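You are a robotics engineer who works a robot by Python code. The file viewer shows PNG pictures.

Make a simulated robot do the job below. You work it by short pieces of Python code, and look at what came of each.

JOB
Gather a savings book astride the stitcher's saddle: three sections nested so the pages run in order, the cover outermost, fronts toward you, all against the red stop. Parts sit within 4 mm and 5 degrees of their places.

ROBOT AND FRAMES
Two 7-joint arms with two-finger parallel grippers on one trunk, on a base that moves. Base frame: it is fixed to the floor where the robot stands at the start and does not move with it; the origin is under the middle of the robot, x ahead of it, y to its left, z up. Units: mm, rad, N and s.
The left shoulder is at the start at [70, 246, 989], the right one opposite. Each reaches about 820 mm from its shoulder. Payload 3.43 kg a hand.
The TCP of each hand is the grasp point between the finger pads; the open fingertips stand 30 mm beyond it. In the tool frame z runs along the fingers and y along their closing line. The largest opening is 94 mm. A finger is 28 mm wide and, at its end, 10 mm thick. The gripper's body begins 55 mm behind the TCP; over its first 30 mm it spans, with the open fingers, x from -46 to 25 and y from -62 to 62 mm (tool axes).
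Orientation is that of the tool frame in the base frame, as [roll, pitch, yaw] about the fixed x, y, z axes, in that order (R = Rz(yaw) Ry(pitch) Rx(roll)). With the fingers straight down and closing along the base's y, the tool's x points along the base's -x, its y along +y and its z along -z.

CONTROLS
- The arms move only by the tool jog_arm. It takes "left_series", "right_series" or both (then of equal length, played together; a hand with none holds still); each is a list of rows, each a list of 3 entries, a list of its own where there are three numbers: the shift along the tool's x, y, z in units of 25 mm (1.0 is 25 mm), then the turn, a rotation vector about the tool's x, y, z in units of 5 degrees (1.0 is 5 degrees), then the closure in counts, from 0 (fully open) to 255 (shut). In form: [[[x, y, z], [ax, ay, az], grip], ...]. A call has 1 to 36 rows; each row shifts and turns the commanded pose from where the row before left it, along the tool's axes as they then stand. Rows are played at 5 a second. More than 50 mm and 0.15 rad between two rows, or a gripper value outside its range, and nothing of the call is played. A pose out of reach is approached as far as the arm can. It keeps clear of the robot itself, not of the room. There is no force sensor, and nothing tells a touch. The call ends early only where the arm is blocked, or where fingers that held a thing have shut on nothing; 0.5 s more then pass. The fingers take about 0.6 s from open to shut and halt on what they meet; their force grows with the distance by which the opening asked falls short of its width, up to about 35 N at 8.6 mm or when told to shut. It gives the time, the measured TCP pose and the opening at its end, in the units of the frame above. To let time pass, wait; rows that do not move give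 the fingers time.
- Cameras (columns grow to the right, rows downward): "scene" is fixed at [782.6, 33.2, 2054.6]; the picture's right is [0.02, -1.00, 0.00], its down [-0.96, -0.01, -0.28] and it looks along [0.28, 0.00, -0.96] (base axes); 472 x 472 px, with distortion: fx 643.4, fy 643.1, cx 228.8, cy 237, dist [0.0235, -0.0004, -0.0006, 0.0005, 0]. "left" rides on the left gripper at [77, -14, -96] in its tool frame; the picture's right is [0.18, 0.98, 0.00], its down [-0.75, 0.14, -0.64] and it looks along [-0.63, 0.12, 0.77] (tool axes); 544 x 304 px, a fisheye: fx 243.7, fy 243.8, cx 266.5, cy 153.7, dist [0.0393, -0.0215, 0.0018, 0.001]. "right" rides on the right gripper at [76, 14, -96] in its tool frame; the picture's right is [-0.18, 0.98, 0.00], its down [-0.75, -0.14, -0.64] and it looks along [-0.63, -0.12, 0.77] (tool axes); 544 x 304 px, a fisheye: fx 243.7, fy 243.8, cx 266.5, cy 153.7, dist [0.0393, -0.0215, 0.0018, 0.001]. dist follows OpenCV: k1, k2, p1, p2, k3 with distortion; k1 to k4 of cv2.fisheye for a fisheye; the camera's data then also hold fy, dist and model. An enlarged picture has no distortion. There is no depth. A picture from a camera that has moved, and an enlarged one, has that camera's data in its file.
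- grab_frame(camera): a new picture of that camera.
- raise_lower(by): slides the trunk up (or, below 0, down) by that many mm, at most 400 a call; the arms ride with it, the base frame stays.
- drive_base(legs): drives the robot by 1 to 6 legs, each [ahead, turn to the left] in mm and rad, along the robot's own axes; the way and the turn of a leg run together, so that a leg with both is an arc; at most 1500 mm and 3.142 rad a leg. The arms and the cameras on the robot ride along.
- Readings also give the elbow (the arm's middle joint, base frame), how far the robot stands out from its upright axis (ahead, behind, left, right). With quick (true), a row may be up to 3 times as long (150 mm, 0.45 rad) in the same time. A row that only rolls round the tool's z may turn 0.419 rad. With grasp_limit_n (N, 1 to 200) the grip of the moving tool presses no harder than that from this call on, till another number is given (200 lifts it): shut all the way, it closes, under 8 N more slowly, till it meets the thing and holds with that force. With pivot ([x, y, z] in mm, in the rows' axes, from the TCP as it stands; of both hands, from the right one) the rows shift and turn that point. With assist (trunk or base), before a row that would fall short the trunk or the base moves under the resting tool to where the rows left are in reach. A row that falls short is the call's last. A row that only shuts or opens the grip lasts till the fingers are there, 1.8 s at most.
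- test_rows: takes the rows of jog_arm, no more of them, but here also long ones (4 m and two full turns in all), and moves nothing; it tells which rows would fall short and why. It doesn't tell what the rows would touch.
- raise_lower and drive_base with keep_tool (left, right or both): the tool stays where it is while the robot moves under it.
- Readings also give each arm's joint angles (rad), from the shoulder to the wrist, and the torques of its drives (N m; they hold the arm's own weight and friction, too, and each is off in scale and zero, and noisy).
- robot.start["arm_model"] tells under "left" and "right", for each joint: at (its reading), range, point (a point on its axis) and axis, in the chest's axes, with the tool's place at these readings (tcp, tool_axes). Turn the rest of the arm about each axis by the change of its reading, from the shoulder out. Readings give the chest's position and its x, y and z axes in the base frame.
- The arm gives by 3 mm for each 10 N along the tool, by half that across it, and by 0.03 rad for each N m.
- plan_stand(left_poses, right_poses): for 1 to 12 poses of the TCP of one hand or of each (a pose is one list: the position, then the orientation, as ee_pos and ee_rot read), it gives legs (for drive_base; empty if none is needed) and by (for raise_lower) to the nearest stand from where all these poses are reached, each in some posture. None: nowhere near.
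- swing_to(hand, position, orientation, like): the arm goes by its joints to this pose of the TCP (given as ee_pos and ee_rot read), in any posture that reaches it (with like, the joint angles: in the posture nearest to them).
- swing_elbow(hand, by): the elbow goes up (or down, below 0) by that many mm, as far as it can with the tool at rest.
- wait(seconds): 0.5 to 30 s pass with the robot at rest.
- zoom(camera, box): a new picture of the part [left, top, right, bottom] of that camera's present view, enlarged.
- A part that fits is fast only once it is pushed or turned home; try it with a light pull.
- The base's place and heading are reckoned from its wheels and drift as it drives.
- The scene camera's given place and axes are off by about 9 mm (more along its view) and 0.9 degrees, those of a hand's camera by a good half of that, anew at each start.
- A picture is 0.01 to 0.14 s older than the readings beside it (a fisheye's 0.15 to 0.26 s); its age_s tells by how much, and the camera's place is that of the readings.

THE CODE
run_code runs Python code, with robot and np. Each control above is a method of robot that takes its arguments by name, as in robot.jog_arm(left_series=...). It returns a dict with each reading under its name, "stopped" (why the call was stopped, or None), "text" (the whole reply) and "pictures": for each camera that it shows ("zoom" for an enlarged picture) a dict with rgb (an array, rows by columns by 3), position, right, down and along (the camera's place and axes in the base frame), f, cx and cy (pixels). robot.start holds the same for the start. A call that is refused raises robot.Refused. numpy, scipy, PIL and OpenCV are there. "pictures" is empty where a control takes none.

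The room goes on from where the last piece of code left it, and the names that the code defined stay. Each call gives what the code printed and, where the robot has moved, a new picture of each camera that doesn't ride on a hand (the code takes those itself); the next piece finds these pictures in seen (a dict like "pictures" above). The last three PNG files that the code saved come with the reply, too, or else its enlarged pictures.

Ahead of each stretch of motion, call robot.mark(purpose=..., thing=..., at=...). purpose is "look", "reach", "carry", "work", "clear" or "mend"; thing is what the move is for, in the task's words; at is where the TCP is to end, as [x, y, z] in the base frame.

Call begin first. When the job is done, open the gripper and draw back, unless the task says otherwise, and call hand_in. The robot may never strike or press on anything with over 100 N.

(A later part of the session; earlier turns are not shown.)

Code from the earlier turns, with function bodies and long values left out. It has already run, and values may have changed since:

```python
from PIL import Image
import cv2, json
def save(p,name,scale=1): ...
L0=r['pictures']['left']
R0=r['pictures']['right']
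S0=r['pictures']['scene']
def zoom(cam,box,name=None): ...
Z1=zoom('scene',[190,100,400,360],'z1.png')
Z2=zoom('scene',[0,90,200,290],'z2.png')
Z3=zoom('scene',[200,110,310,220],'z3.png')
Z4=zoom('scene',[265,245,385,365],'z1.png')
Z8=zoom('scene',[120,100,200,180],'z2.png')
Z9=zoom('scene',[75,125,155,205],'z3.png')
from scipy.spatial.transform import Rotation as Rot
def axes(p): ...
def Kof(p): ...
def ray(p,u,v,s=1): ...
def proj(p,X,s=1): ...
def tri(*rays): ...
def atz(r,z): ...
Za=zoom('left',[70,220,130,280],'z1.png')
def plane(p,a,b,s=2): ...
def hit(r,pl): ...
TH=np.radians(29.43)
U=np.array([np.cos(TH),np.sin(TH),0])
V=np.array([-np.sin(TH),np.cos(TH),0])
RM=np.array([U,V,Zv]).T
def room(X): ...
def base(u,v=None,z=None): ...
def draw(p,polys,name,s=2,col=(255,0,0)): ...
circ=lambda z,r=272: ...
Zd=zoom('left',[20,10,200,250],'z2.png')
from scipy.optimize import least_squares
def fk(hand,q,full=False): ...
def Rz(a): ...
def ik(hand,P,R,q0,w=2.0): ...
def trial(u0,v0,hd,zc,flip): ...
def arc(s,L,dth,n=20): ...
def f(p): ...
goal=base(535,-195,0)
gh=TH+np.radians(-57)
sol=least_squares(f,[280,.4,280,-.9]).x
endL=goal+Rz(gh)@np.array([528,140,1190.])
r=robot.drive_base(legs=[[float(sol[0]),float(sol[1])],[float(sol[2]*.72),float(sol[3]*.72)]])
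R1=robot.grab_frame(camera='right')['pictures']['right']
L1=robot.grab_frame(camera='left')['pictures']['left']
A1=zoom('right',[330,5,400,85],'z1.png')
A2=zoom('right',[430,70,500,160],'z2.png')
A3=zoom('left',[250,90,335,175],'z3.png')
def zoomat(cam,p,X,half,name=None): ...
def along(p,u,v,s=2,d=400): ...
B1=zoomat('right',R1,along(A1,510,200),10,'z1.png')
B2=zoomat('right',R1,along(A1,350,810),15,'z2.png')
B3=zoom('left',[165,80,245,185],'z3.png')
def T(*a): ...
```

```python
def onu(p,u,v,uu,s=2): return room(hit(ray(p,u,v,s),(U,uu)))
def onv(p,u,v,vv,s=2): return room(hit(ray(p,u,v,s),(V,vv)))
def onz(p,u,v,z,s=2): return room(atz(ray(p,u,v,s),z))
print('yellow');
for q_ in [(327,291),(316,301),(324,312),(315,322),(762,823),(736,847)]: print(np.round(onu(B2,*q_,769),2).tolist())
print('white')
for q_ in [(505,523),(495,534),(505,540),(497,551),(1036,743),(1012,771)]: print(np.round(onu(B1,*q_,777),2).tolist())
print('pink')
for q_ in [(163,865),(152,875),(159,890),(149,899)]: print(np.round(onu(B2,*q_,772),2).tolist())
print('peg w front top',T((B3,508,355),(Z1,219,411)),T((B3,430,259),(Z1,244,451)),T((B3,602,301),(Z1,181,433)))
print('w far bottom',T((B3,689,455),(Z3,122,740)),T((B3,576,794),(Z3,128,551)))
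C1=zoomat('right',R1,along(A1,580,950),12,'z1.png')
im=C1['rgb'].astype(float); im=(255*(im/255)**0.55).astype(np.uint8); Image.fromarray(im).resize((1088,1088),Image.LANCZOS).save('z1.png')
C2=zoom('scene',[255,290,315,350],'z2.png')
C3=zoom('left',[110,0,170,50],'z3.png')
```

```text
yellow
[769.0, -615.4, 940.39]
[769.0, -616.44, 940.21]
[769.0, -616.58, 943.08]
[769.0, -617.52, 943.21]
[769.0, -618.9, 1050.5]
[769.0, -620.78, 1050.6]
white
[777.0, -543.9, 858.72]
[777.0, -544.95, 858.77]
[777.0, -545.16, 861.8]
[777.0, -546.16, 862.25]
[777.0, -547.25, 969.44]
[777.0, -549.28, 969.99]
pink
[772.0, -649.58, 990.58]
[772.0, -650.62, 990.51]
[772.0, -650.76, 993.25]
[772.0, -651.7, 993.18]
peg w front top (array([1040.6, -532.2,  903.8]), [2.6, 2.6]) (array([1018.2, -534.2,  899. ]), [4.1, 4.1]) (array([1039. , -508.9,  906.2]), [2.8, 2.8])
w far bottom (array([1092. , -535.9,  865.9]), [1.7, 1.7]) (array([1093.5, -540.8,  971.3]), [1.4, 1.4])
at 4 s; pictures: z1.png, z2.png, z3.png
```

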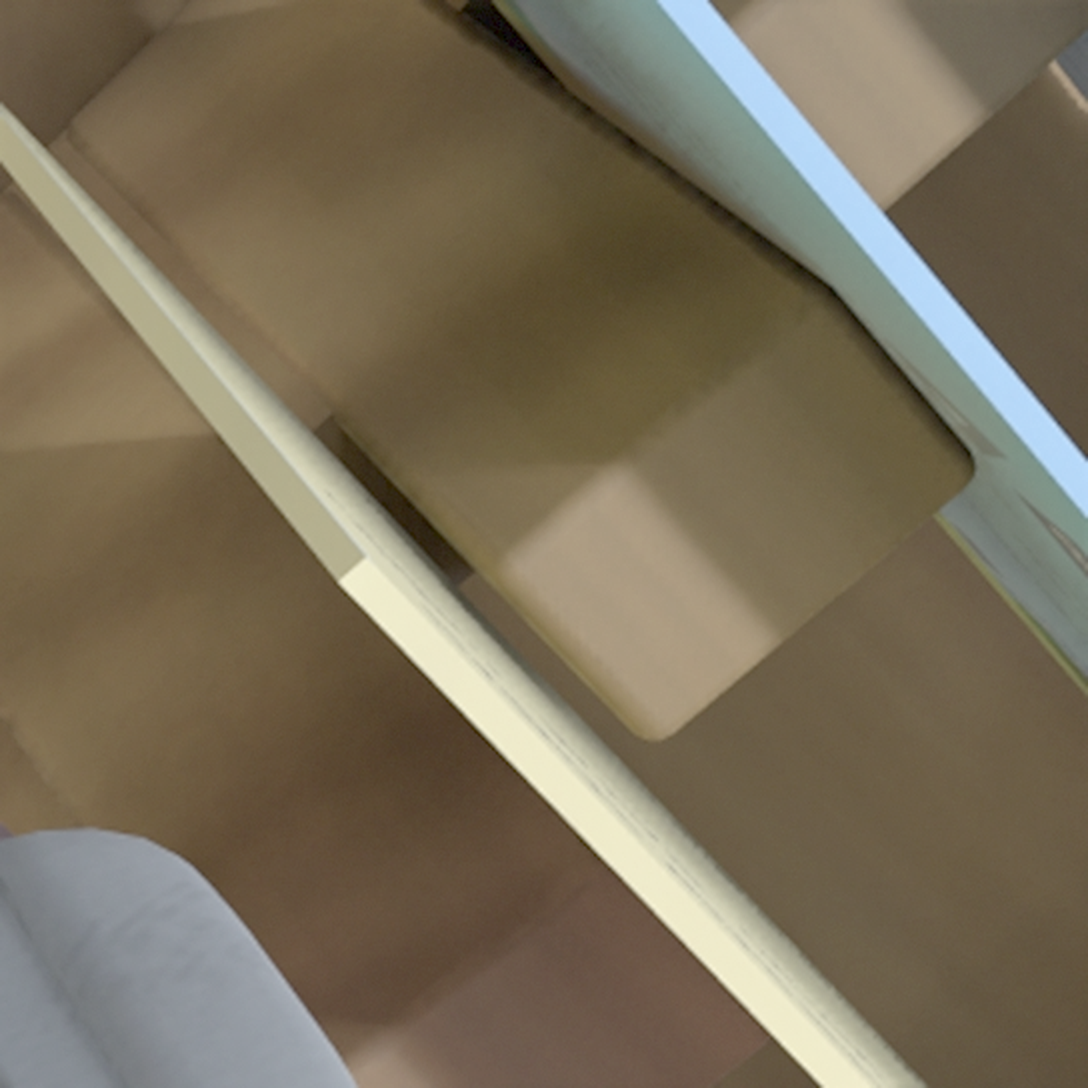

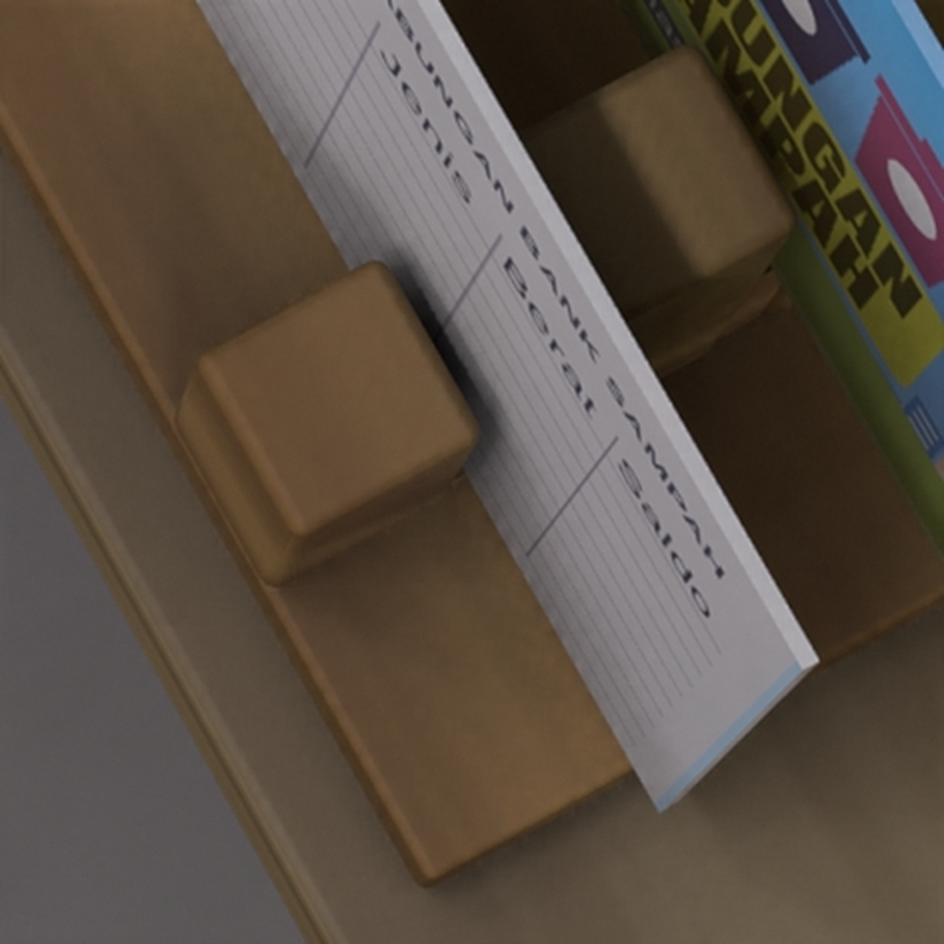

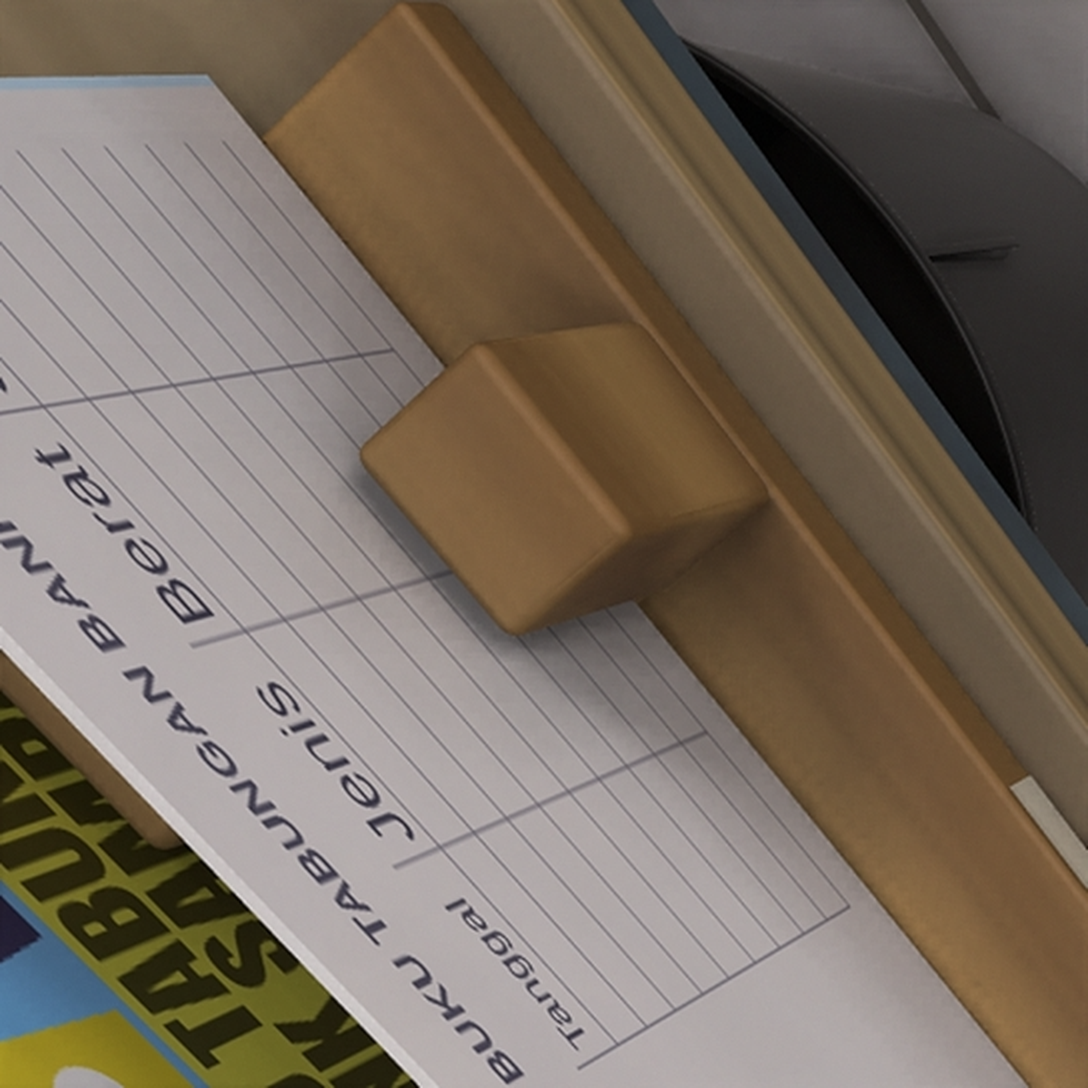

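```python
print('bundle top near corners',T((Zd,892,668),(R0,806,68)),T((Zd,932,656),(R0,846,55)))
print(onz(Zd,888,652,0),onz(R0,788,62,0),onz(Zd,925,638,0))
print('scene',onz(S0,232,870,150),onz(S0,150,912,150))
D1=zoom('scene',[60,372,260,472],'z1.png')
D2=zoomat('left',L1,base(1270,-520,780),18,'z2.png')
D3=zoomat('right',R1,base(1280,-530,780),14)
for p,n in ((D2,'z2.png'),(D3,'z3.png')):
    im=(255*(p['rgb']/255.)**0.5).astype(np.uint8); Image.fromarray(im).resize((1088,1088),Image.LANCZOS).save(n)
# more sharp views from this stand for calibration
E1=zoom('left',[20,0,100,70]);E2=zoom('left',[345,40,450,130]);E3=zoom('right',[435,135,475,200]);E4=zoom('right',[170,0,300,60])
print([ (p['f'],p['cx'],p['cy']) for p in (E1,E2,E3,E4)])
st1=r
```

```text
bundle top near corners (array([827.6, -63. , 134. ]), [14.1, 14.1]) (array([822.8,  39.9, 184.6]), [6.2, 6.2])
[834.8 -65.    0. ] [835.5 -53.2   0. ] [832.3  50.7   0. ]
scene [828.4 -63.1 150. ] [832.8  61.6 150. ]
[(315.6, 676.5, 676.5), (807.7, -269.2, 564.2), (1543.7, -1232.0, 154.9), (854.6, 409.1, 770.5)]
at 4 s; pictures: z1.png, z2.png, z3.png
```

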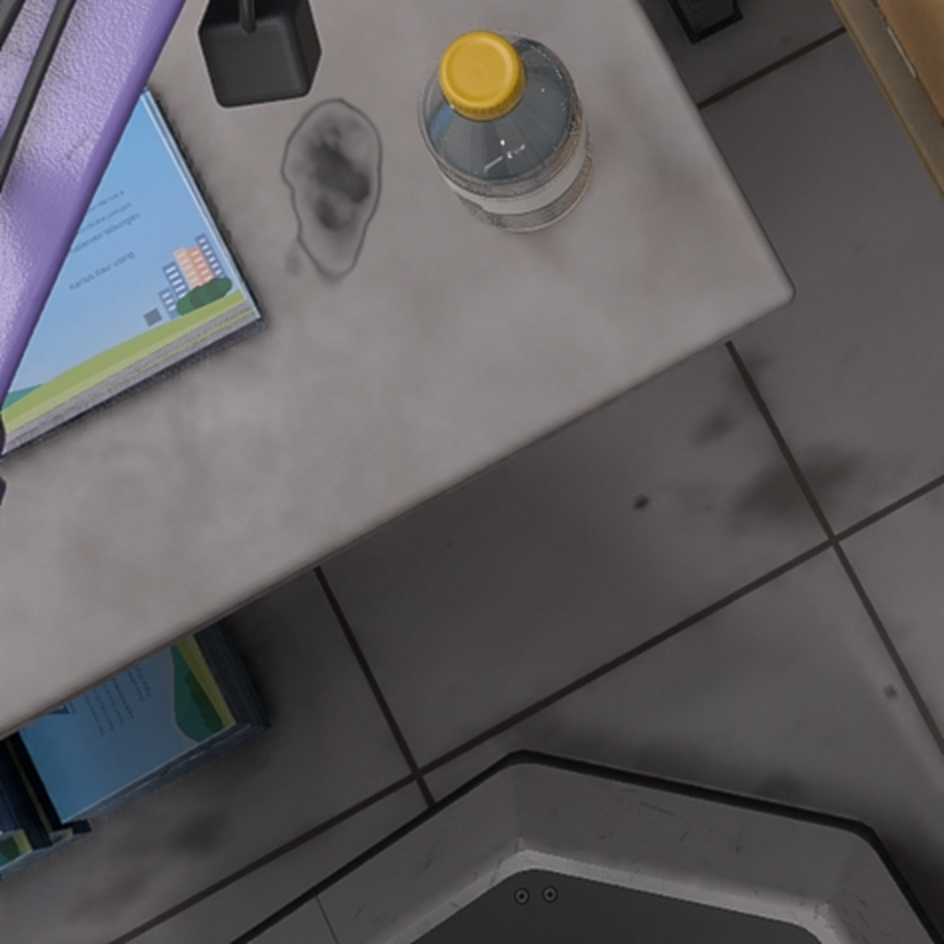

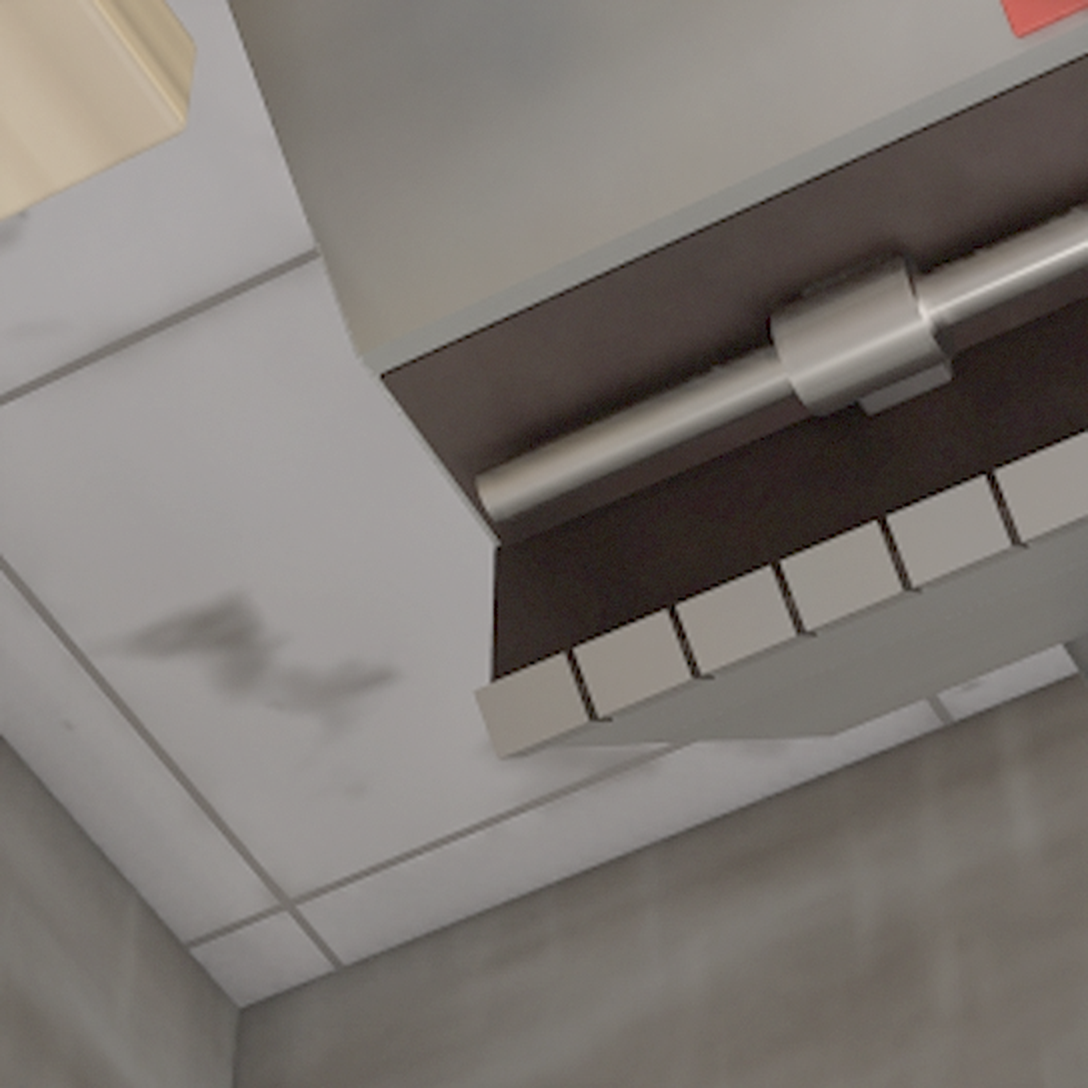

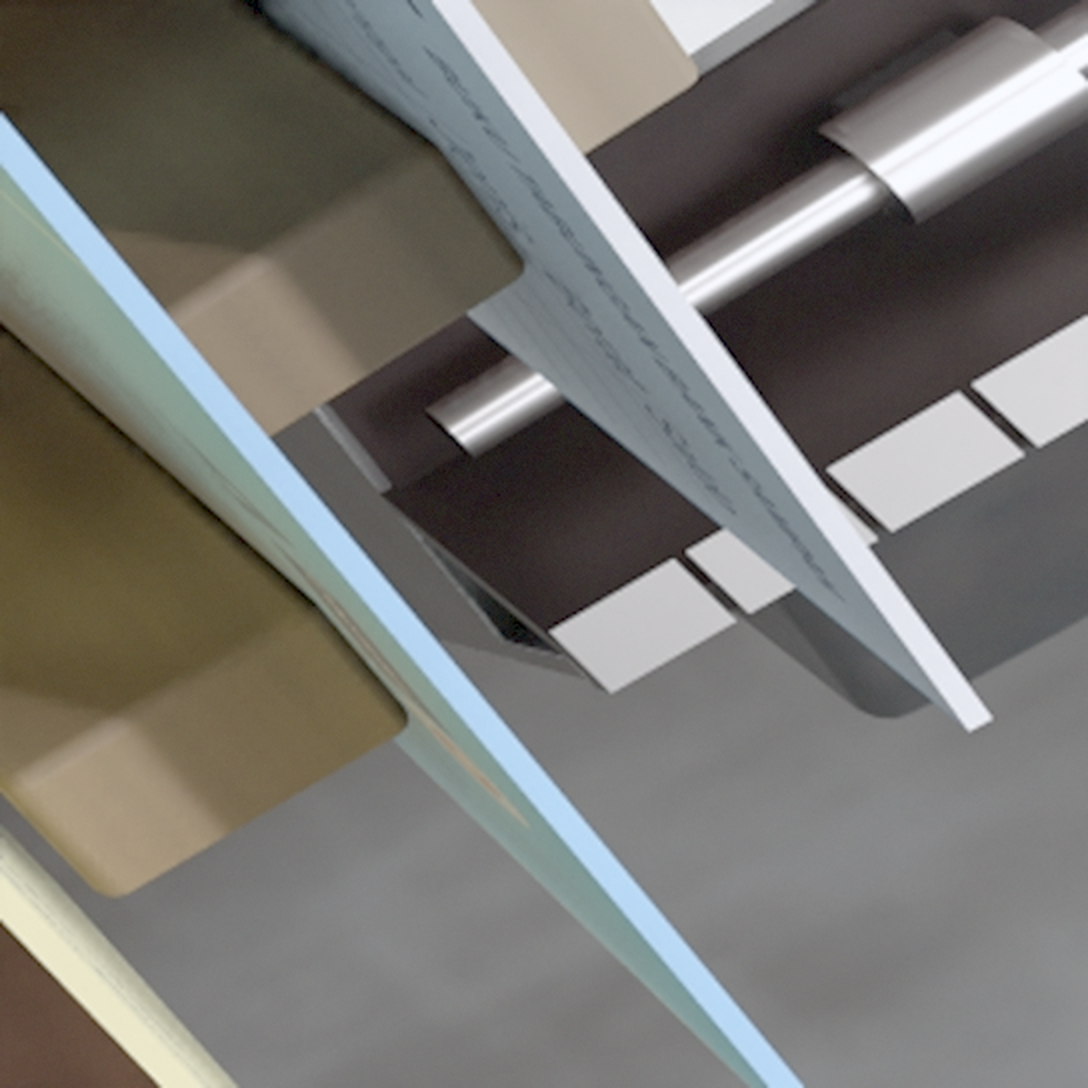

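```python
robot.mark(purpose='reach',thing='section with page 33',at=base(965,-570,1190).tolist())
r=robot.drive_base(legs=[[110,-0.29]],keep_tool='right');print(r['text'])
if not r['stopped']:
    r=robot.raise_lower(by=160,keep_tool='both');print(r['text'])
st2=r
R2=robot.grab_frame(camera='right')['pictures']['right'];save(R2,'r.png',2)
L2=robot.grab_frame(camera='left')['pictures']['left'];save(L2,'l.png',2)
for k in ('left_ee_pos','right_ee_pos','left_elbow','right_elbow','chest position'): print(k,room(r[k]))
```

```text
time: 8.2
left_ee_pos: [1122.4, -17.9, 1190.5]
left_ee_rot: [-3.139, -0.003, 2.681]
left_width: 93.8
left_joint angles: [2.58, -0.051, 0.4, 0.606, 0.915, -2.639, 1.386]
left_joint torques: [14.77, 2.23, 0.75, -6.5, -0.31, 0.19, -0.08]
left_elbow: [905.2, 180.2, 1219.0]
right_ee_pos: [923.5, -257.9, 1201.6]
right_ee_rot: [-3.137, -0.002, 2.974]
right_width: 93.8
right_joint angles: [2.806, 0.248, 0.717, 1.087, 1.738, 2.484, 2.379]
right_joint torques: [12.53, 0.52, 2.08, -6.14, -0.06, 0.07, -0.16]
right_elbow: [621.4, -258.1, 1251.0]
trunk travel left (down, up): [-569.0, 271.0]
robot x, y, heading: [585.6, 89.9, -0.458]
stands out: [582.0, 272.0, 309.0, 377.0]
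chest position: [584.9, 91.3, 988.7]
chest axes: [[0.8968, -0.4424, -0.0003], [0.4424, 0.8968, 0.0], [0.0003, -0.0001, 1.0]]
time: 11.1
left_ee_pos: [1122.3, -16.3, 1190.9]
left_ee_rot: [-3.139, -0.003, 2.681]
left_width: 93.8
left_joint angles: [2.733, 0.023, 0.333, 1.347, 0.367, -1.698, 0.838]
left_joint torques: [14.06, 2.84, 1.24, -7.22, -0.46, 0.3, -0.13]
left_elbow: [881.1, 213.9, 1403.9]
right_ee_pos: [924.9, -258.5, 1199.6]
right_ee_rot: [-3.137, 0.0, 2.972]
right_width: 93.8
right_joint angles: [2.7, 0.536, 0.824, 1.665, 1.859, 1.878, 2.995]
right_joint torques: [12.19, -0.89, 5.15, -5.28, 0.01, -0.05, -0.09]
right_elbow: [597.9, -334.0, 1375.3]
trunk travel left (down, up): [-729.0, 111.0]
robot x, y, heading: [585.6, 89.9, -0.458]
stands out: [590.0, 272.0, 309.0, 455.0]
chest position: [584.6, 92.1, 1146.8]
chest axes: [[0.8968, -0.4424, -0.0002], [0.4424, 0.8968, 0.0001], [0.0001, -0.0002, 1.0]]
left_ee_pos [ 969.5 -565.6 1190.9]
right_ee_pos [ 678.5 -679.6 1199.6]
left_elbow [ 872.5 -246.6 1403.9]
right_elbow [ 356.6 -584.7 1375.3]
chest position [ 554.4 -207.  1146.8]
at 11 s; pictures: scene, r.png, l.png
```

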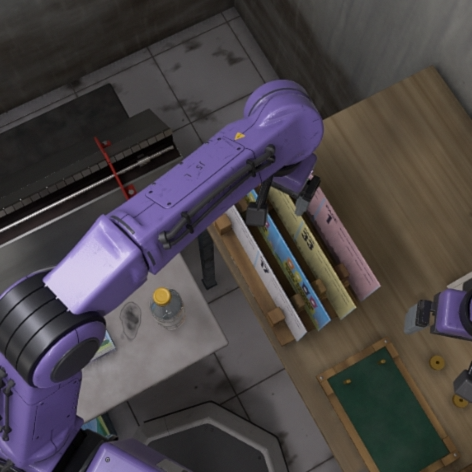

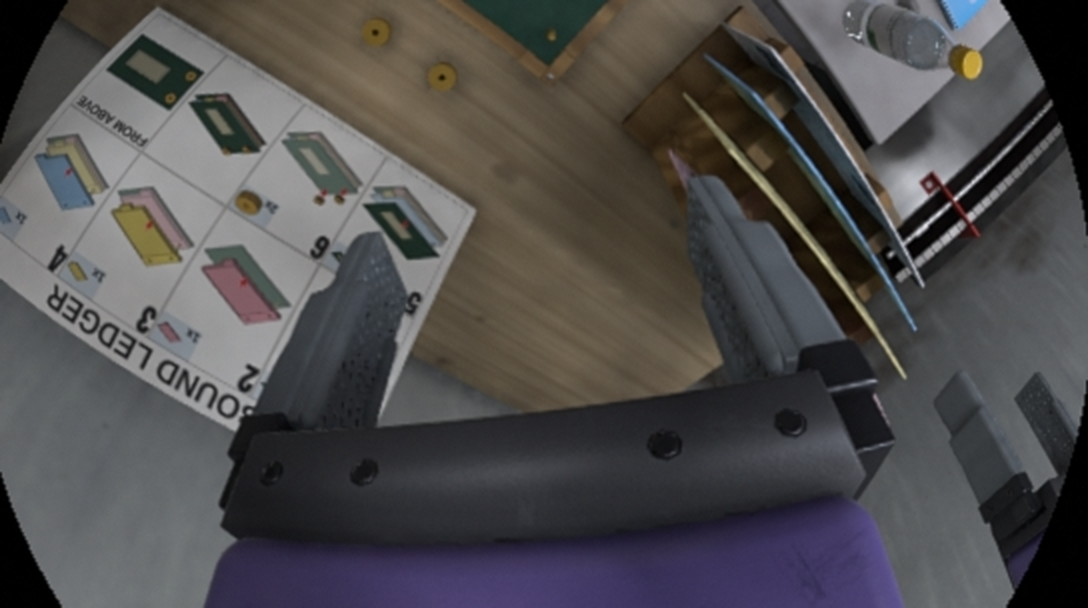

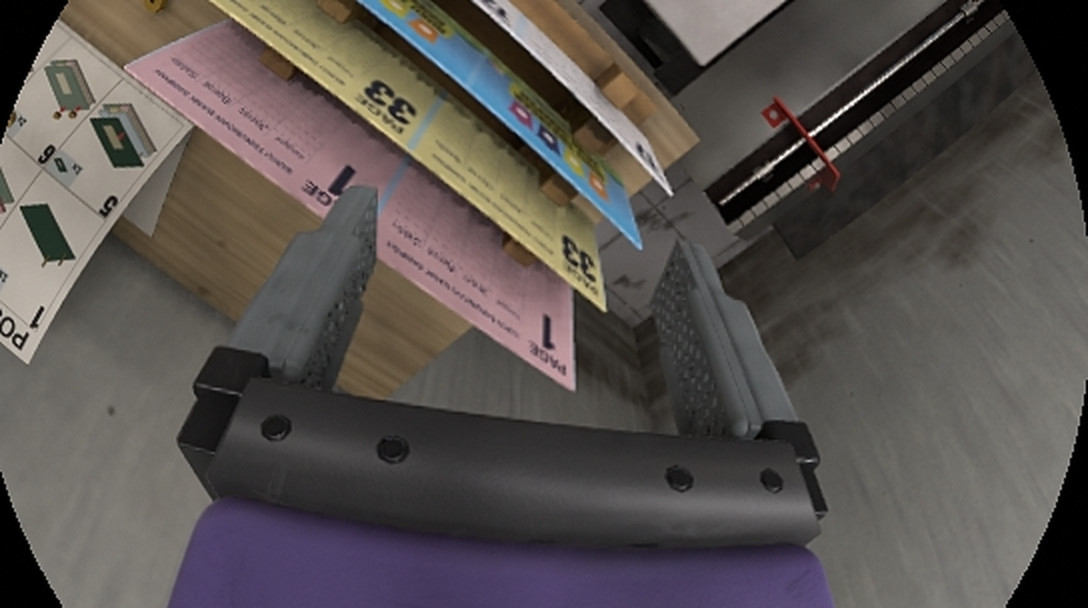

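```python
F1=zoom('left',[250,85,365,200],'z1.png')
F2=zoom('left',[345,42,430,127],'z2.png')
F3=zoom('right',[430,70,500,200],'z3.png')
F4=zoom('right',[330,5,400,85])
print([ (p['f'],p['cx'],p['cy']) for p in (F1,F2,F3,F4)])
```

```text
[(1075.3, 74.6, 326.7), (1056.8, -352.8, 637.9), (681.3, -490.8, 355.5), (1132.3, -276.9, 877.4)]
at 11 s; pictures: z1.png, z2.png, z3.png
```

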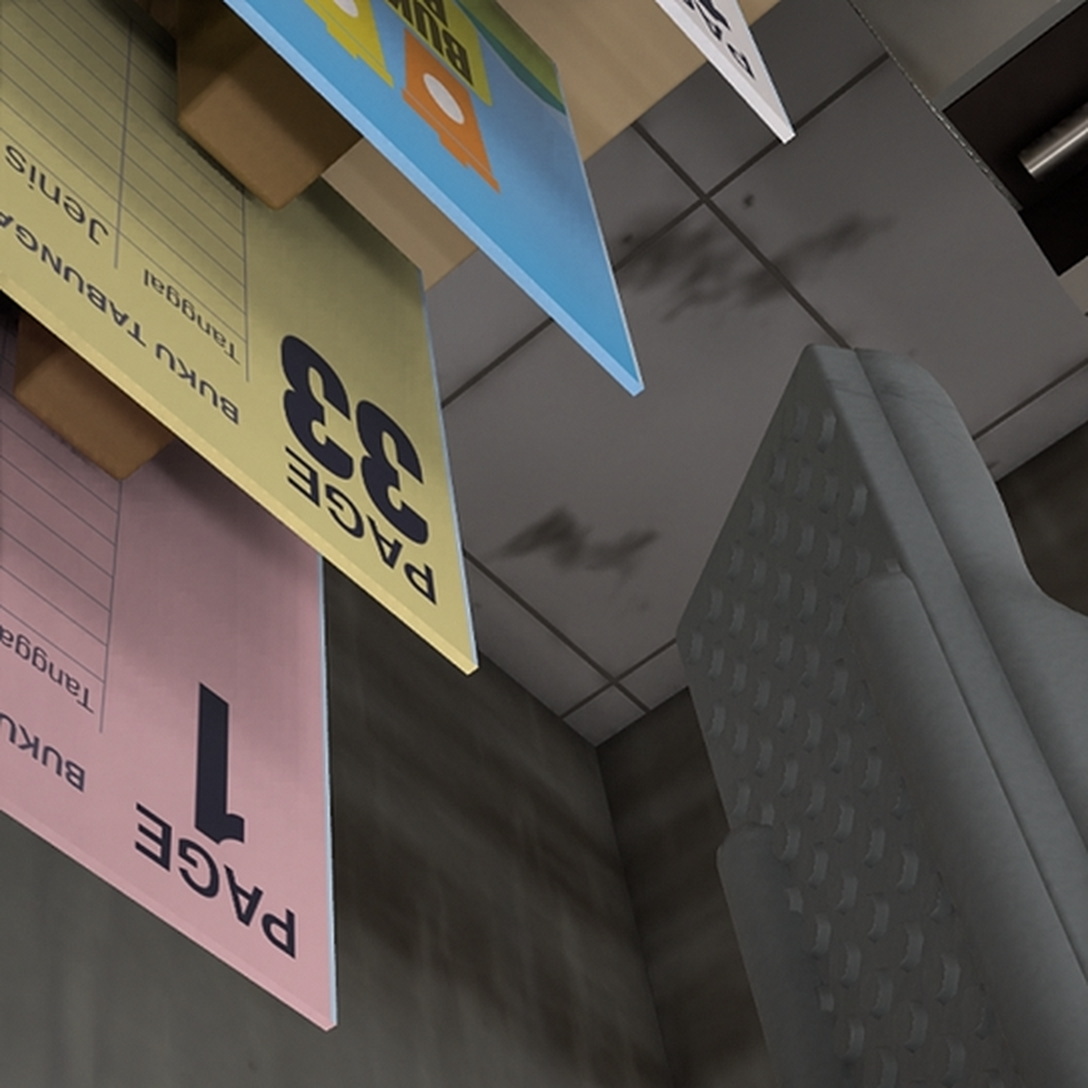

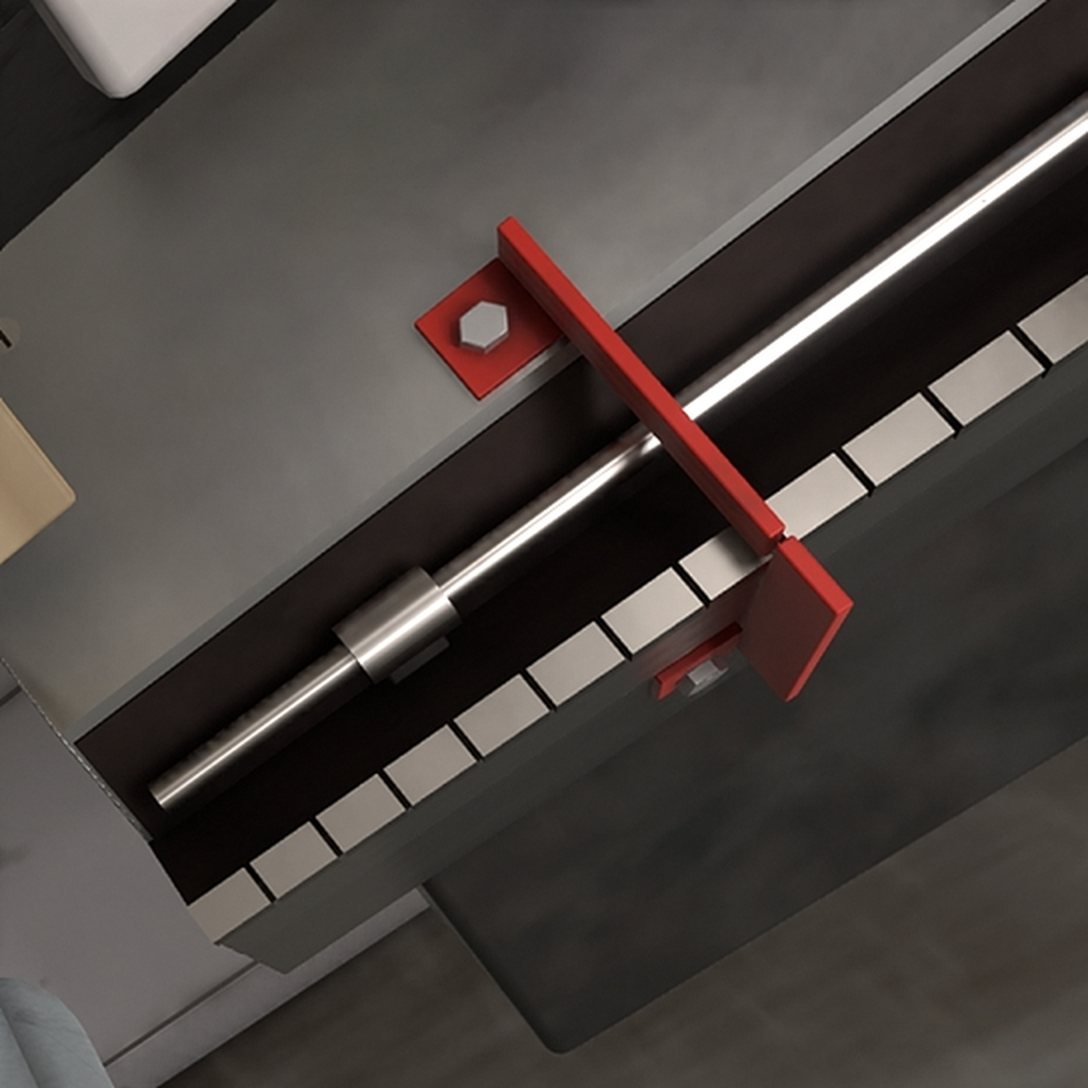

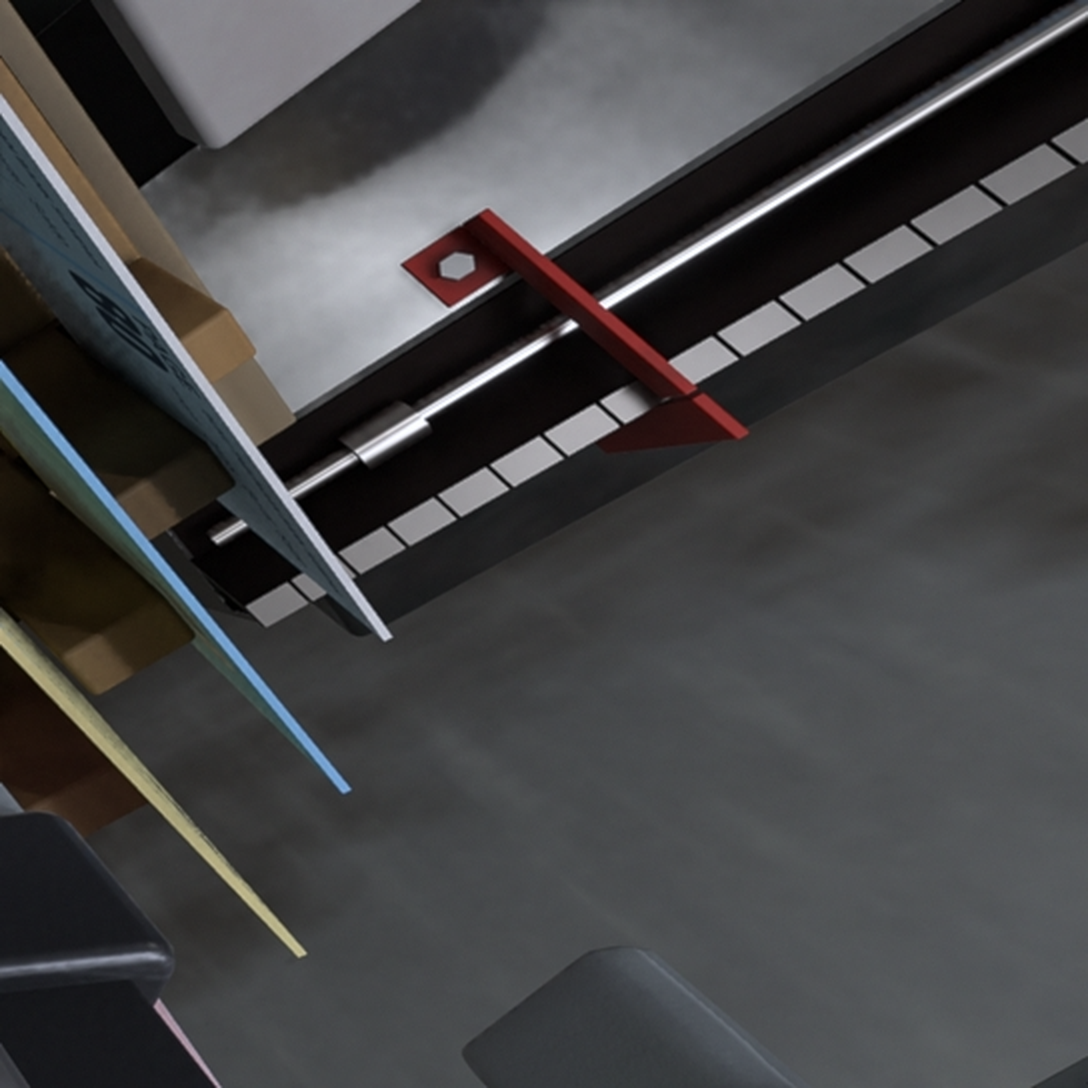

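```python
views={}  # name -> (camera, stand)
obs=[]
def add(p,view,pts,sig=1.5):
    for n,(u,v) in pts.items(): obs.append((p,view,n,u,v,sig))
views.update(S=('scene',2),L0=('left',0),R0=('right',0),L1=('left',1),R1=('right',1),L2=('left',2),R2=('right',2))
# section points: colour, end (n/f), place (tf top front, tb top back, bf bottom front)
add(Z3,'S',{'w.f.tf':(127,551),'w.f.tb':(136,547),'b.f.tf':(293,413),'b.f.tb':(301,409),'y.f.tf':(468,268),'y.f.tb':(477,264),'p.f.tf':(638,56),'p.f.tb':(647,52),'w.f.bf':(120,741),'b.f.bf':(272,622),'y.f.bf':(430,495),'p.f.bf':(570,317)})
add(Z4,'S',{'w.n.tb':(332,684),'b.n.tb':(518,590),'y.n.tb':(717,490),'p.n.tb':(910,321),'w.n.bf':(251,759),'b.n.bf':(419,679),'y.n.bf':(596,590),'p.n.bf':(754,448)})
add(Z8,'S',{'c.0.ra':(598,337),'c.0.rl':(622,397),'c.0.la':(512,378),'c.0.ll':(538,436),'c.2.rl':(435,485),'c.2.ll':(347,529),'c.2.la':(320,468),'c.5.ll':(59,669),'c.5.la':(30,607),'apr':(722,660)})
add(Z9,'S',{'c.8.ll':(298,516),'c.8.la':(268,459),'c.9.ll':(201,564),'c.9.la':(172,506),'c.10.ll':(104,612),'c.11.ll':(5,660),'tab1':(735,814),'tab2':(678,697),'bolt':(665,793),'sb':(353,335),'sf':(640,912),'sm':(407,447),'se':(234,144)})
add(Za,'L0',{'p.n.tb':(501,496)})
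add(A1,'R1',{'w.n.tf':(790,305),'w.n.tb':(776,320),'b.n.tf':(640,611),'b.n.tb':(626,625),'y.n.tf':(475,951),'y.n.tb':(460,964),'w.n.bf':(491,182),'b.n.bf':(367,409),'y.n.bf':(232,654),'p.n.bf':(141,974)})
add(A2,'R1',{'w.f.tf':(376,832),'w.f.tb':(365,838),'b.f.tf':(330,1012),'b.f.tb':(319,1017),'c.0.ra':(226,822),'c.0.rl':(202,796),'c.3.ra':(394,725),'c.3.rl':(369,700),'c.6.ra':(580,618),'c.6.rl':(552,593),'c.9.ra':(786,499),'c.9.rl':(756,472),'c.12.ra':(1015,366),'c.12.rl':(982,339),'tab1':(382,395),'tab2':(439,444),'bolt':(447,397),'sb':(785,592),'sf':(478,333),'sm':(724,541)})
add(A3,'L1',{'c.0.ra':(158,929),'c.0.rl':(138,882),'c.3.ra':(384,838),'c.3.rl':(364,788),'c.6.ra':(623,740),'c.6.rl':(602,686),'c.9.ra':(878,634),'c.9.rl':(857,579),'c.10.ra':(965,598),'c.10.rl':(944,541),'apr':(70,648),'tab1':(495,289),'tab2':(539,398),'bolt':(551,319),'sb':(793,770),'sf':(575,223),'sm':(753,666),'se':(875,788)})
add(B3,'L1',{'w.f.tf':(579,794),'w.f.tb':(573,800),'w.f.bf':(690,455),'b.f.tb':(347,1012),'b.f.tf':(353,1006)})
add(C3,'L1',{'w.n.bf':(207,75)})
add(L1,'L1',{'w.n.tb':(167,22),'b.n.tb':(107,62),'y.n.tb':(50,108),'p.n.tb':(7,175)})
add(L2,'L2',{'p.n.tb':(124,68)})
add(F1,'L2',{'w.f.tf':(795,135),'w.f.tb':(785,142),'b.f.tf':(644,388),'b.f.tb':(635,396),'y.f.tf':(479,666),'y.f.tb':(470,674),'p.f.tf':(337,1024),'p.f.tb':(328,1031),'y.f.bf':(421,268)})
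add(F2,'L2',{'c.0.ra':(213,941),'c.0.rl':(188,905),'c.3.ra':(412,804),'c.3.rl':(384,770),'c.6.ra':(633,654),'c.6.rl':(603,616),'c.9.ra':(874,488),'c.9.rl':(842,449),'c.10.ra':(959,429),'c.10.rl':(928,389),'apr':(76,742),'tab1':(415,325),'tab2':(479,398),'bolt':(484,325),'sb':(845,608),'sf':(506,222),'sm':(776,533),'se':(791,699)})
add(F3,'R2',{'w.f.tf':(393,637),'w.f.tb':(384,641),'b.f.tf':(352,790),'b.f.tb':(342,794),'y.f.tf':(307,953),'y.f.tb':(297,958),'c.0.ra':(266,627),'c.0.rl':(246,605),'c.6.ra':(569,455),'c.6.rl':(545,433),'c.13.ra':(1007,205),'c.13.rl':(978,182),'tab1':(401,264),'tab2':(449,306),'bolt':(457,266),'sb':(742,435),'sf':(483,212)})
add(S0,'S',{'nut1':(875,725),'nut2':(921,800),'card':(895,572)},2.5)
add(L0,'L0',{'nut1':(151,297),'nut2':(121,258),'card':(164,359)},2.5)
add(R0,'R0',{'nut1':(556,365),'nut2':(519,334)},2.5)
add(R1,'R1',{'nut1':(445,78),'nut2':(378,34),'card':(480,209)},2.5)
add(R2,'R2',{'nut1':(442,77),'nut2':(375,33),'card':(476,208)},2.5)
PAR={} # name -> (value, prior mean, prior sigma)
def par(n,v,s=None):
    v=np.atleast_1d(np.array(v,float)); PAR[n]=[v.copy(),v.copy(),None if s is None else np.broadcast_to(np.array(s,float),v.shape)]
par('scene',np.zeros(7),[6,6,10,.01,.01,.01,.002]);par('left',np.zeros(7),[3,3,5,.006,.006,.006,.002]);par('right',np.zeros(7),[3,3,5,.006,.006,.006,.002])
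par('st0',np.zeros(3),[10,10,.015]);par('st1',np.zeros(3),[3,3,.005])
for v in views:
    if v!='S': par('v'+v,np.zeros(6),[.7,.7,.7,.002,.002,.002])
par('sad',[1289,-536,800,0,0],[99,99,99,.1,1e-4]);par('link',[18,16.5,12,.785]);par('LH',[325,110])
for c,v,z in (('w',-545,968),('b',-581,1008),('y',-617,1048),('p',-653,1088)): par(c,[932,v,z,0,.03,0],[99,99,99,.1,.1,1e-4])
for n,x in dict(apr=[1242,-534,756],tab1=[1220,-410,740],tab2=[1235,-410,755],bolt=[1225,-400,750],sb=[1289,-391,830],sf=[1204,-391,745],sm=[1274,-391,814],se=[1378,-391,743],nut1=[612,-746,845],nut2=[538,-746,845],card=[722,-849,836]).items(): par(n,x)
def sadframe(P):
    s=P['sad']; return RM@s[:3],RM@Rot.from_euler('xz',[s[4],s[3]]).as_matrix()
def point(n,P):
    t=n.split('.')
    if len(t)==1: return RM@P[n]
    if t[0]=='c':
        o,R=sadframe(P);p,l,w,sg=P['link'];lo=t[2][1]=='l'
        return o+R@np.array([-w*np.cos(sg)*lo,int(t[1])*p+(l if t[2][0]=='l' else 0),-w*np.sin(sg)*lo])
    s=P[t[0]];L,H=P['LH'];R=Rot.from_euler('xyz',[s[4],s[5],s[3]]).as_matrix()
    y,z={'tf':(1,0),'tb':(-1,0),'bf':(1,-H),'bb':(-1,3-H)}[t[2]]
    return RM@(s[:3]+R@np.array([L/2*{'f':1,'n':-1,'m':0}[t[1]],y,z]))
PIV=np.array([585.,90,0])
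def corr(p,cam,P=None,view=None,stand=2):
    P=P or PV; q=dict(p);R=axes(p);o=np.array(p['position'],float);e=P[cam][:6].copy()
    if view and 'v'+view in P: e=e+P['v'+view]
    o=o+R@e[:3];R=R@Rot.from_rotvec(e[3:]).as_matrix()
    if stand!=2:
        s=P['st%d'%stand];Q=Rz(s[2]);o=PIV+Q@(o-PIV)+[s[0],s[1],0];R=Q@R
    q.update(position=o,right=R[:,0],down=R[:,1],along=R[:,2],f=p['f']*(1+P[cam][6]))
    if 'fy' in p:q['fy']=p['fy']*(1+P[cam][6])
    return q
extra=[]
def solve(show=True):
    global PV,SD
    names=list(PAR);ix=np.cumsum([0]+[len(PAR[n][0]) for n in names])
    un=lambda x:{n:x[ix[i]:ix[i+1]] for i,n in enumerate(names)}
    def res(x):
        P=un(x);out=[];groups={};pc={}
        for i,o in enumerate(obs): groups.setdefault(id(o[0]),[]).append(i)
        out=np.zeros((len(obs),2))
        for g in groups.values():
            p,view=obs[g[0]][:2];q=corr(p,views[view][0],P,view,views[view][1])
            for i in g:
                if obs[i][2] not in pc: pc[obs[i][2]]=point(obs[i][2],P)
            out[g]=(proj(q,[pc[obs[i][2]] for i in g],2)-np.array([obs[i][3:5] for i in g]))/np.array([[obs[i][5]] for i in g])
        return np.concatenate([out.ravel()]+[(P[n]-PAR[n][1])/PAR[n][2] for n in names if PAR[n][2] is not None]+[e(P) for e in extra])
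    s=least_squares(res,np.concatenate([PAR[n][0] for n in names]),x_scale='jac',loss='soft_l1',f_scale=2,max_nfev=15)
    PV=un(s.x);SD=un(np.sqrt(np.diag(np.linalg.pinv(s.jac.T@s.jac))))
    for n in names: PAR[n][0]=PV[n].copy()
    e=s.fun[:2*len(obs)].reshape(-1,2);print('rms',np.sqrt((e**2).mean()))
    for o,ee in zip(obs,e):
        if np.abs(ee).max()>2.2: print('  out',o[1],o[2],ee*o[5])
    if show:
        for n in names: print(n,np.round(PV[n],4).tolist(),'+-',np.round(SD[n][:3],1).tolist())
import time;t=time.time();solve();print(time.time()-t)
```

```text
rms 0.9976162896343895
  out S w.f.tb [-0.3 -3.4]
  out S p.n.bf [0.5 4.9]
  out S c.2.rl [0.1 3.4]
  out S c.2.la [0.9 4. ]
  out S c.5.la [1.2 4.6]
  out S apr [-0.6  5.5]
  out L1 b.f.tb [-1.4 -3.7]
  out L1 p.n.tb [-4.8  0.7]
  out L2 p.n.tb [-4.9 -2.2]
  out L2 se [-3.7 -0. ]
scene [-0.2735, -2.181, 12.3416, 0.0011, 0.0001, -0.0091, 0.0102] +- [2.7, 2.9, 7.1]
left [-0.3052, -0.4985, -4.7593, 0.0005, 0.0006, -0.0001, -0.0043] +- [2.4, 2.2, 3.8]
right [-0.2892, -1.4632, -0.3172, 0.0012, -0.0007, 0.0042, -0.0006] +- [2.4, 2.2, 3.6]
st0 [6.7569, 3.7002, 0.0075] +- [6.1, 4.5, 0.0]
st1 [-1.1179, 0.1778, -0.0005] +- [1.4, 1.2, 0.0]
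vL0 [0.3895, 0.3422, 0.2005, -0.0017, 0.0018, -0.002] +- [0.7, 0.7, 0.7]
vR0 [-0.0976, 0.1098, -0.0096, -0.0006, -0.0005, 0.0] +- [0.7, 0.7, 0.7]
vL1 [1.0488, -0.0156, -4.3205, 0.0001, 0.002, -0.001] +- [0.9, 0.7, 1.5]
vR1 [-0.2279, -2.1642, -0.6576, -0.0013, -0.0011, 0.0067] +- [0.7, 1.2, 0.7]
vL2 [0.214, -1.6839, -1.3953, 0.0049, 0.0058, 0.0001] +- [0.7, 1.1, 1.1]
vR2 [-0.1305, -1.2385, 0.6956, 0.0022, 0.0002, 0.002] +- [0.7, 0.9, 0.7]
sad [1289.1974, -536.3718, 800.4299, 0.003, 0.0] +- [5.6, 3.5, 5.8]
link [18.8476, 17.2766, 11.8097, 0.7593] +- [0.2, 0.2, 0.2]
LH [319.0546, 111.3871] +- [2.5, 0.9]
w [935.5101, -544.0707, 968.3492, 0.0076, 0.0329, -0.0] +- [3.1, 2.7, 4.5]
b [931.3064, -580.2128, 1008.349, 0.0078, 0.0348, -0.0] +- [3.1, 2.7, 4.3]
y [927.1768, -616.2048, 1047.9212, 0.0077, 0.0357, -0.0] +- [3.1, 2.8, 4.1]
p [934.557, -654.6623, 1088.6017, 0.0067, 0.0626, 0.0] +- [3.1, 2.9, 3.9]
apr [1243.6641, -533.796, 751.0416] +- [5.4, 3.5, 6.4]
tab1 [1218.3163, -414.0326, 730.4256] +- [5.1, 3.5, 6.3]
tab2 [1236.4134, -413.766, 747.9964] +- [5.2, 3.5, 6.2]
bolt [1223.054, -404.1968, 743.382] +- [5.1, 3.5, 6.2]
sb [1288.6448, -390.2445, 830.4729] +- [5.6, 3.6, 5.5]
sf [1203.9165, -390.3752, 744.7983] +- [5.0, 3.5, 6.2]
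sm [1273.3949, -390.2045, 813.7342] +- [5.5, 3.6, 5.7]
se [1375.0335, -389.2292, 744.728] +- [6.4, 3.9, 6.4]
nut1 [625.2652, -748.2136, 844.9473] +- [2.8, 4.0, 7.2]
nut2 [550.4961, -749.5383, 843.5832] +- [2.9, 4.1, 7.2]
card [734.4987, -843.0028, 841.3598] +- [3.3, 5.4, 8.6]
3.0764150619506836
at 11 s; pictures: none, as the robot has not moved
```

```python
def rays(p,uv):
    uv=np.asarray(uv,float).reshape(-1,1,2);K=Kof(p)
    if p.get('model')=='fisheye': xy=cv2.fisheye.undistortPoints(uv,K,np.array(p['dist'],float))[:,0]
    elif p.get('model')=='radial': xy=cv2.undistortPoints(uv,K,np.array(p['dist'],float))[:,0]
    else: xy=(uv[:,0]-[p['cx'],p['cy']])/p['f']
    return np.c_[xy,np.ones(len(xy))]@axes(p).T
def warp(src,dst):
    h,w=dst['rgb'].shape[:2];g=np.stack(np.meshgrid(np.arange(w),np.arange(h)),-1).reshape(-1,2)
    m=proj(src,src['position']+1000*rays(dst,g)).reshape(h,w,2).astype(np.float32)
    H,W=src['rgb'].shape[:2]
    return cv2.remap(src['rgb'],m[...,0],m[...,1],cv2.INTER_CUBIC),((m[...,0]>3)&(m[...,0]<W-4)&(m[...,1]>3)&(m[...,1]<H-4)).astype(np.uint8)
def reg(a,b):
    wa,mask=warp(a,b);g=lambda x:cv2.cvtColor(x,cv2.COLOR_RGB2GRAY).astype(np.float32)
    c,M=cv2.findTransformECC(g(b['rgb']),g(wa),np.eye(2,3,dtype=np.float32),cv2.MOTION_AFFINE,(3,100,1e-6),mask,5)
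    ys,xs=np.nonzero(mask);m=np.array([xs.mean(),ys.mean()])
    return round(c,3),np.round(M[:,:2]@m+M[:,2]-m,2).tolist(),np.round(M[:,:2].astype(float),4).tolist(),b['f']
for n,(a,b) in dict(a=(Z2,Z8),b=(Z2,Z9),c=(Z1,Z3),d=(Z1,Z4),e=(S0,Z1),f=(S0,Z2),g=(L1,A3),h=(L2,F1),i=(L2,F2),j=(R1,A1),k=(R1,A2),l=(A2,D3),m=(A3,D2),n=(E1,C3)).items(): print(n,reg(a,b))
```

```text
a (0.996, [-0.42, -0.2], [[1.0007, -0.0002], [-0.001, 0.9985]], 3801.1)
b (0.995, [-0.56, -0.54], [[0.9993, 0.0002], [-0.0009, 0.9974]], 3797.2)
c (0.995, [-0.58, -0.45], [[1.0004, 0.0008], [-0.0001, 0.9996]], 2762.6)
d (0.994, [-0.39, -0.37], [[1.0, 0.0003], [0.0003, 1.0007]], 2531.5)
e (0.993, [-0.24, -0.47], [[1.0001, -0.0001], [-0.0003, 1.0003]], 1168.8)
f (0.996, [-0.63, -0.66], [[1.0001, 0.0003], [-0.0003, 0.9992]], 1519.5)
g (0.966, [-3.58, -3.39], [[0.9997, 0.0008], [0.0012, 1.0019]], 1497.3)
h (0.972, [-2.24, -2.35], [[1.0017, 0.0017], [-0.001, 0.9988]], 1075.3)
i (0.963, [-2.17, -2.76], [[1.0005, -0.0008], [-0.0006, 0.9983]], 1056.8)
j (0.959, [-1.51, -1.77], [[0.9933, -0.0024], [-0.0094, 0.9975]], 1132.3)
k (0.971, [-0.92, -1.89], [[1.0046, 0.0023], [0.0016, 1.0036]], 802.7)
l (0.994, [-0.52, -0.26], [[1.0004, -0.0006], [-0.0004, 1.0002]], 2029.4)
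m (0.999, [-0.23, -0.36], [[0.9997, 0.0003], [-0.0001, 0.9995]], 2029.4)
n (0.989, [-0.32, -0.27], [[1.0011, -0.001], [-0.0001, 1.0004]], 1273.0)
at 11 s; pictures: none, as the robot has not moved
```

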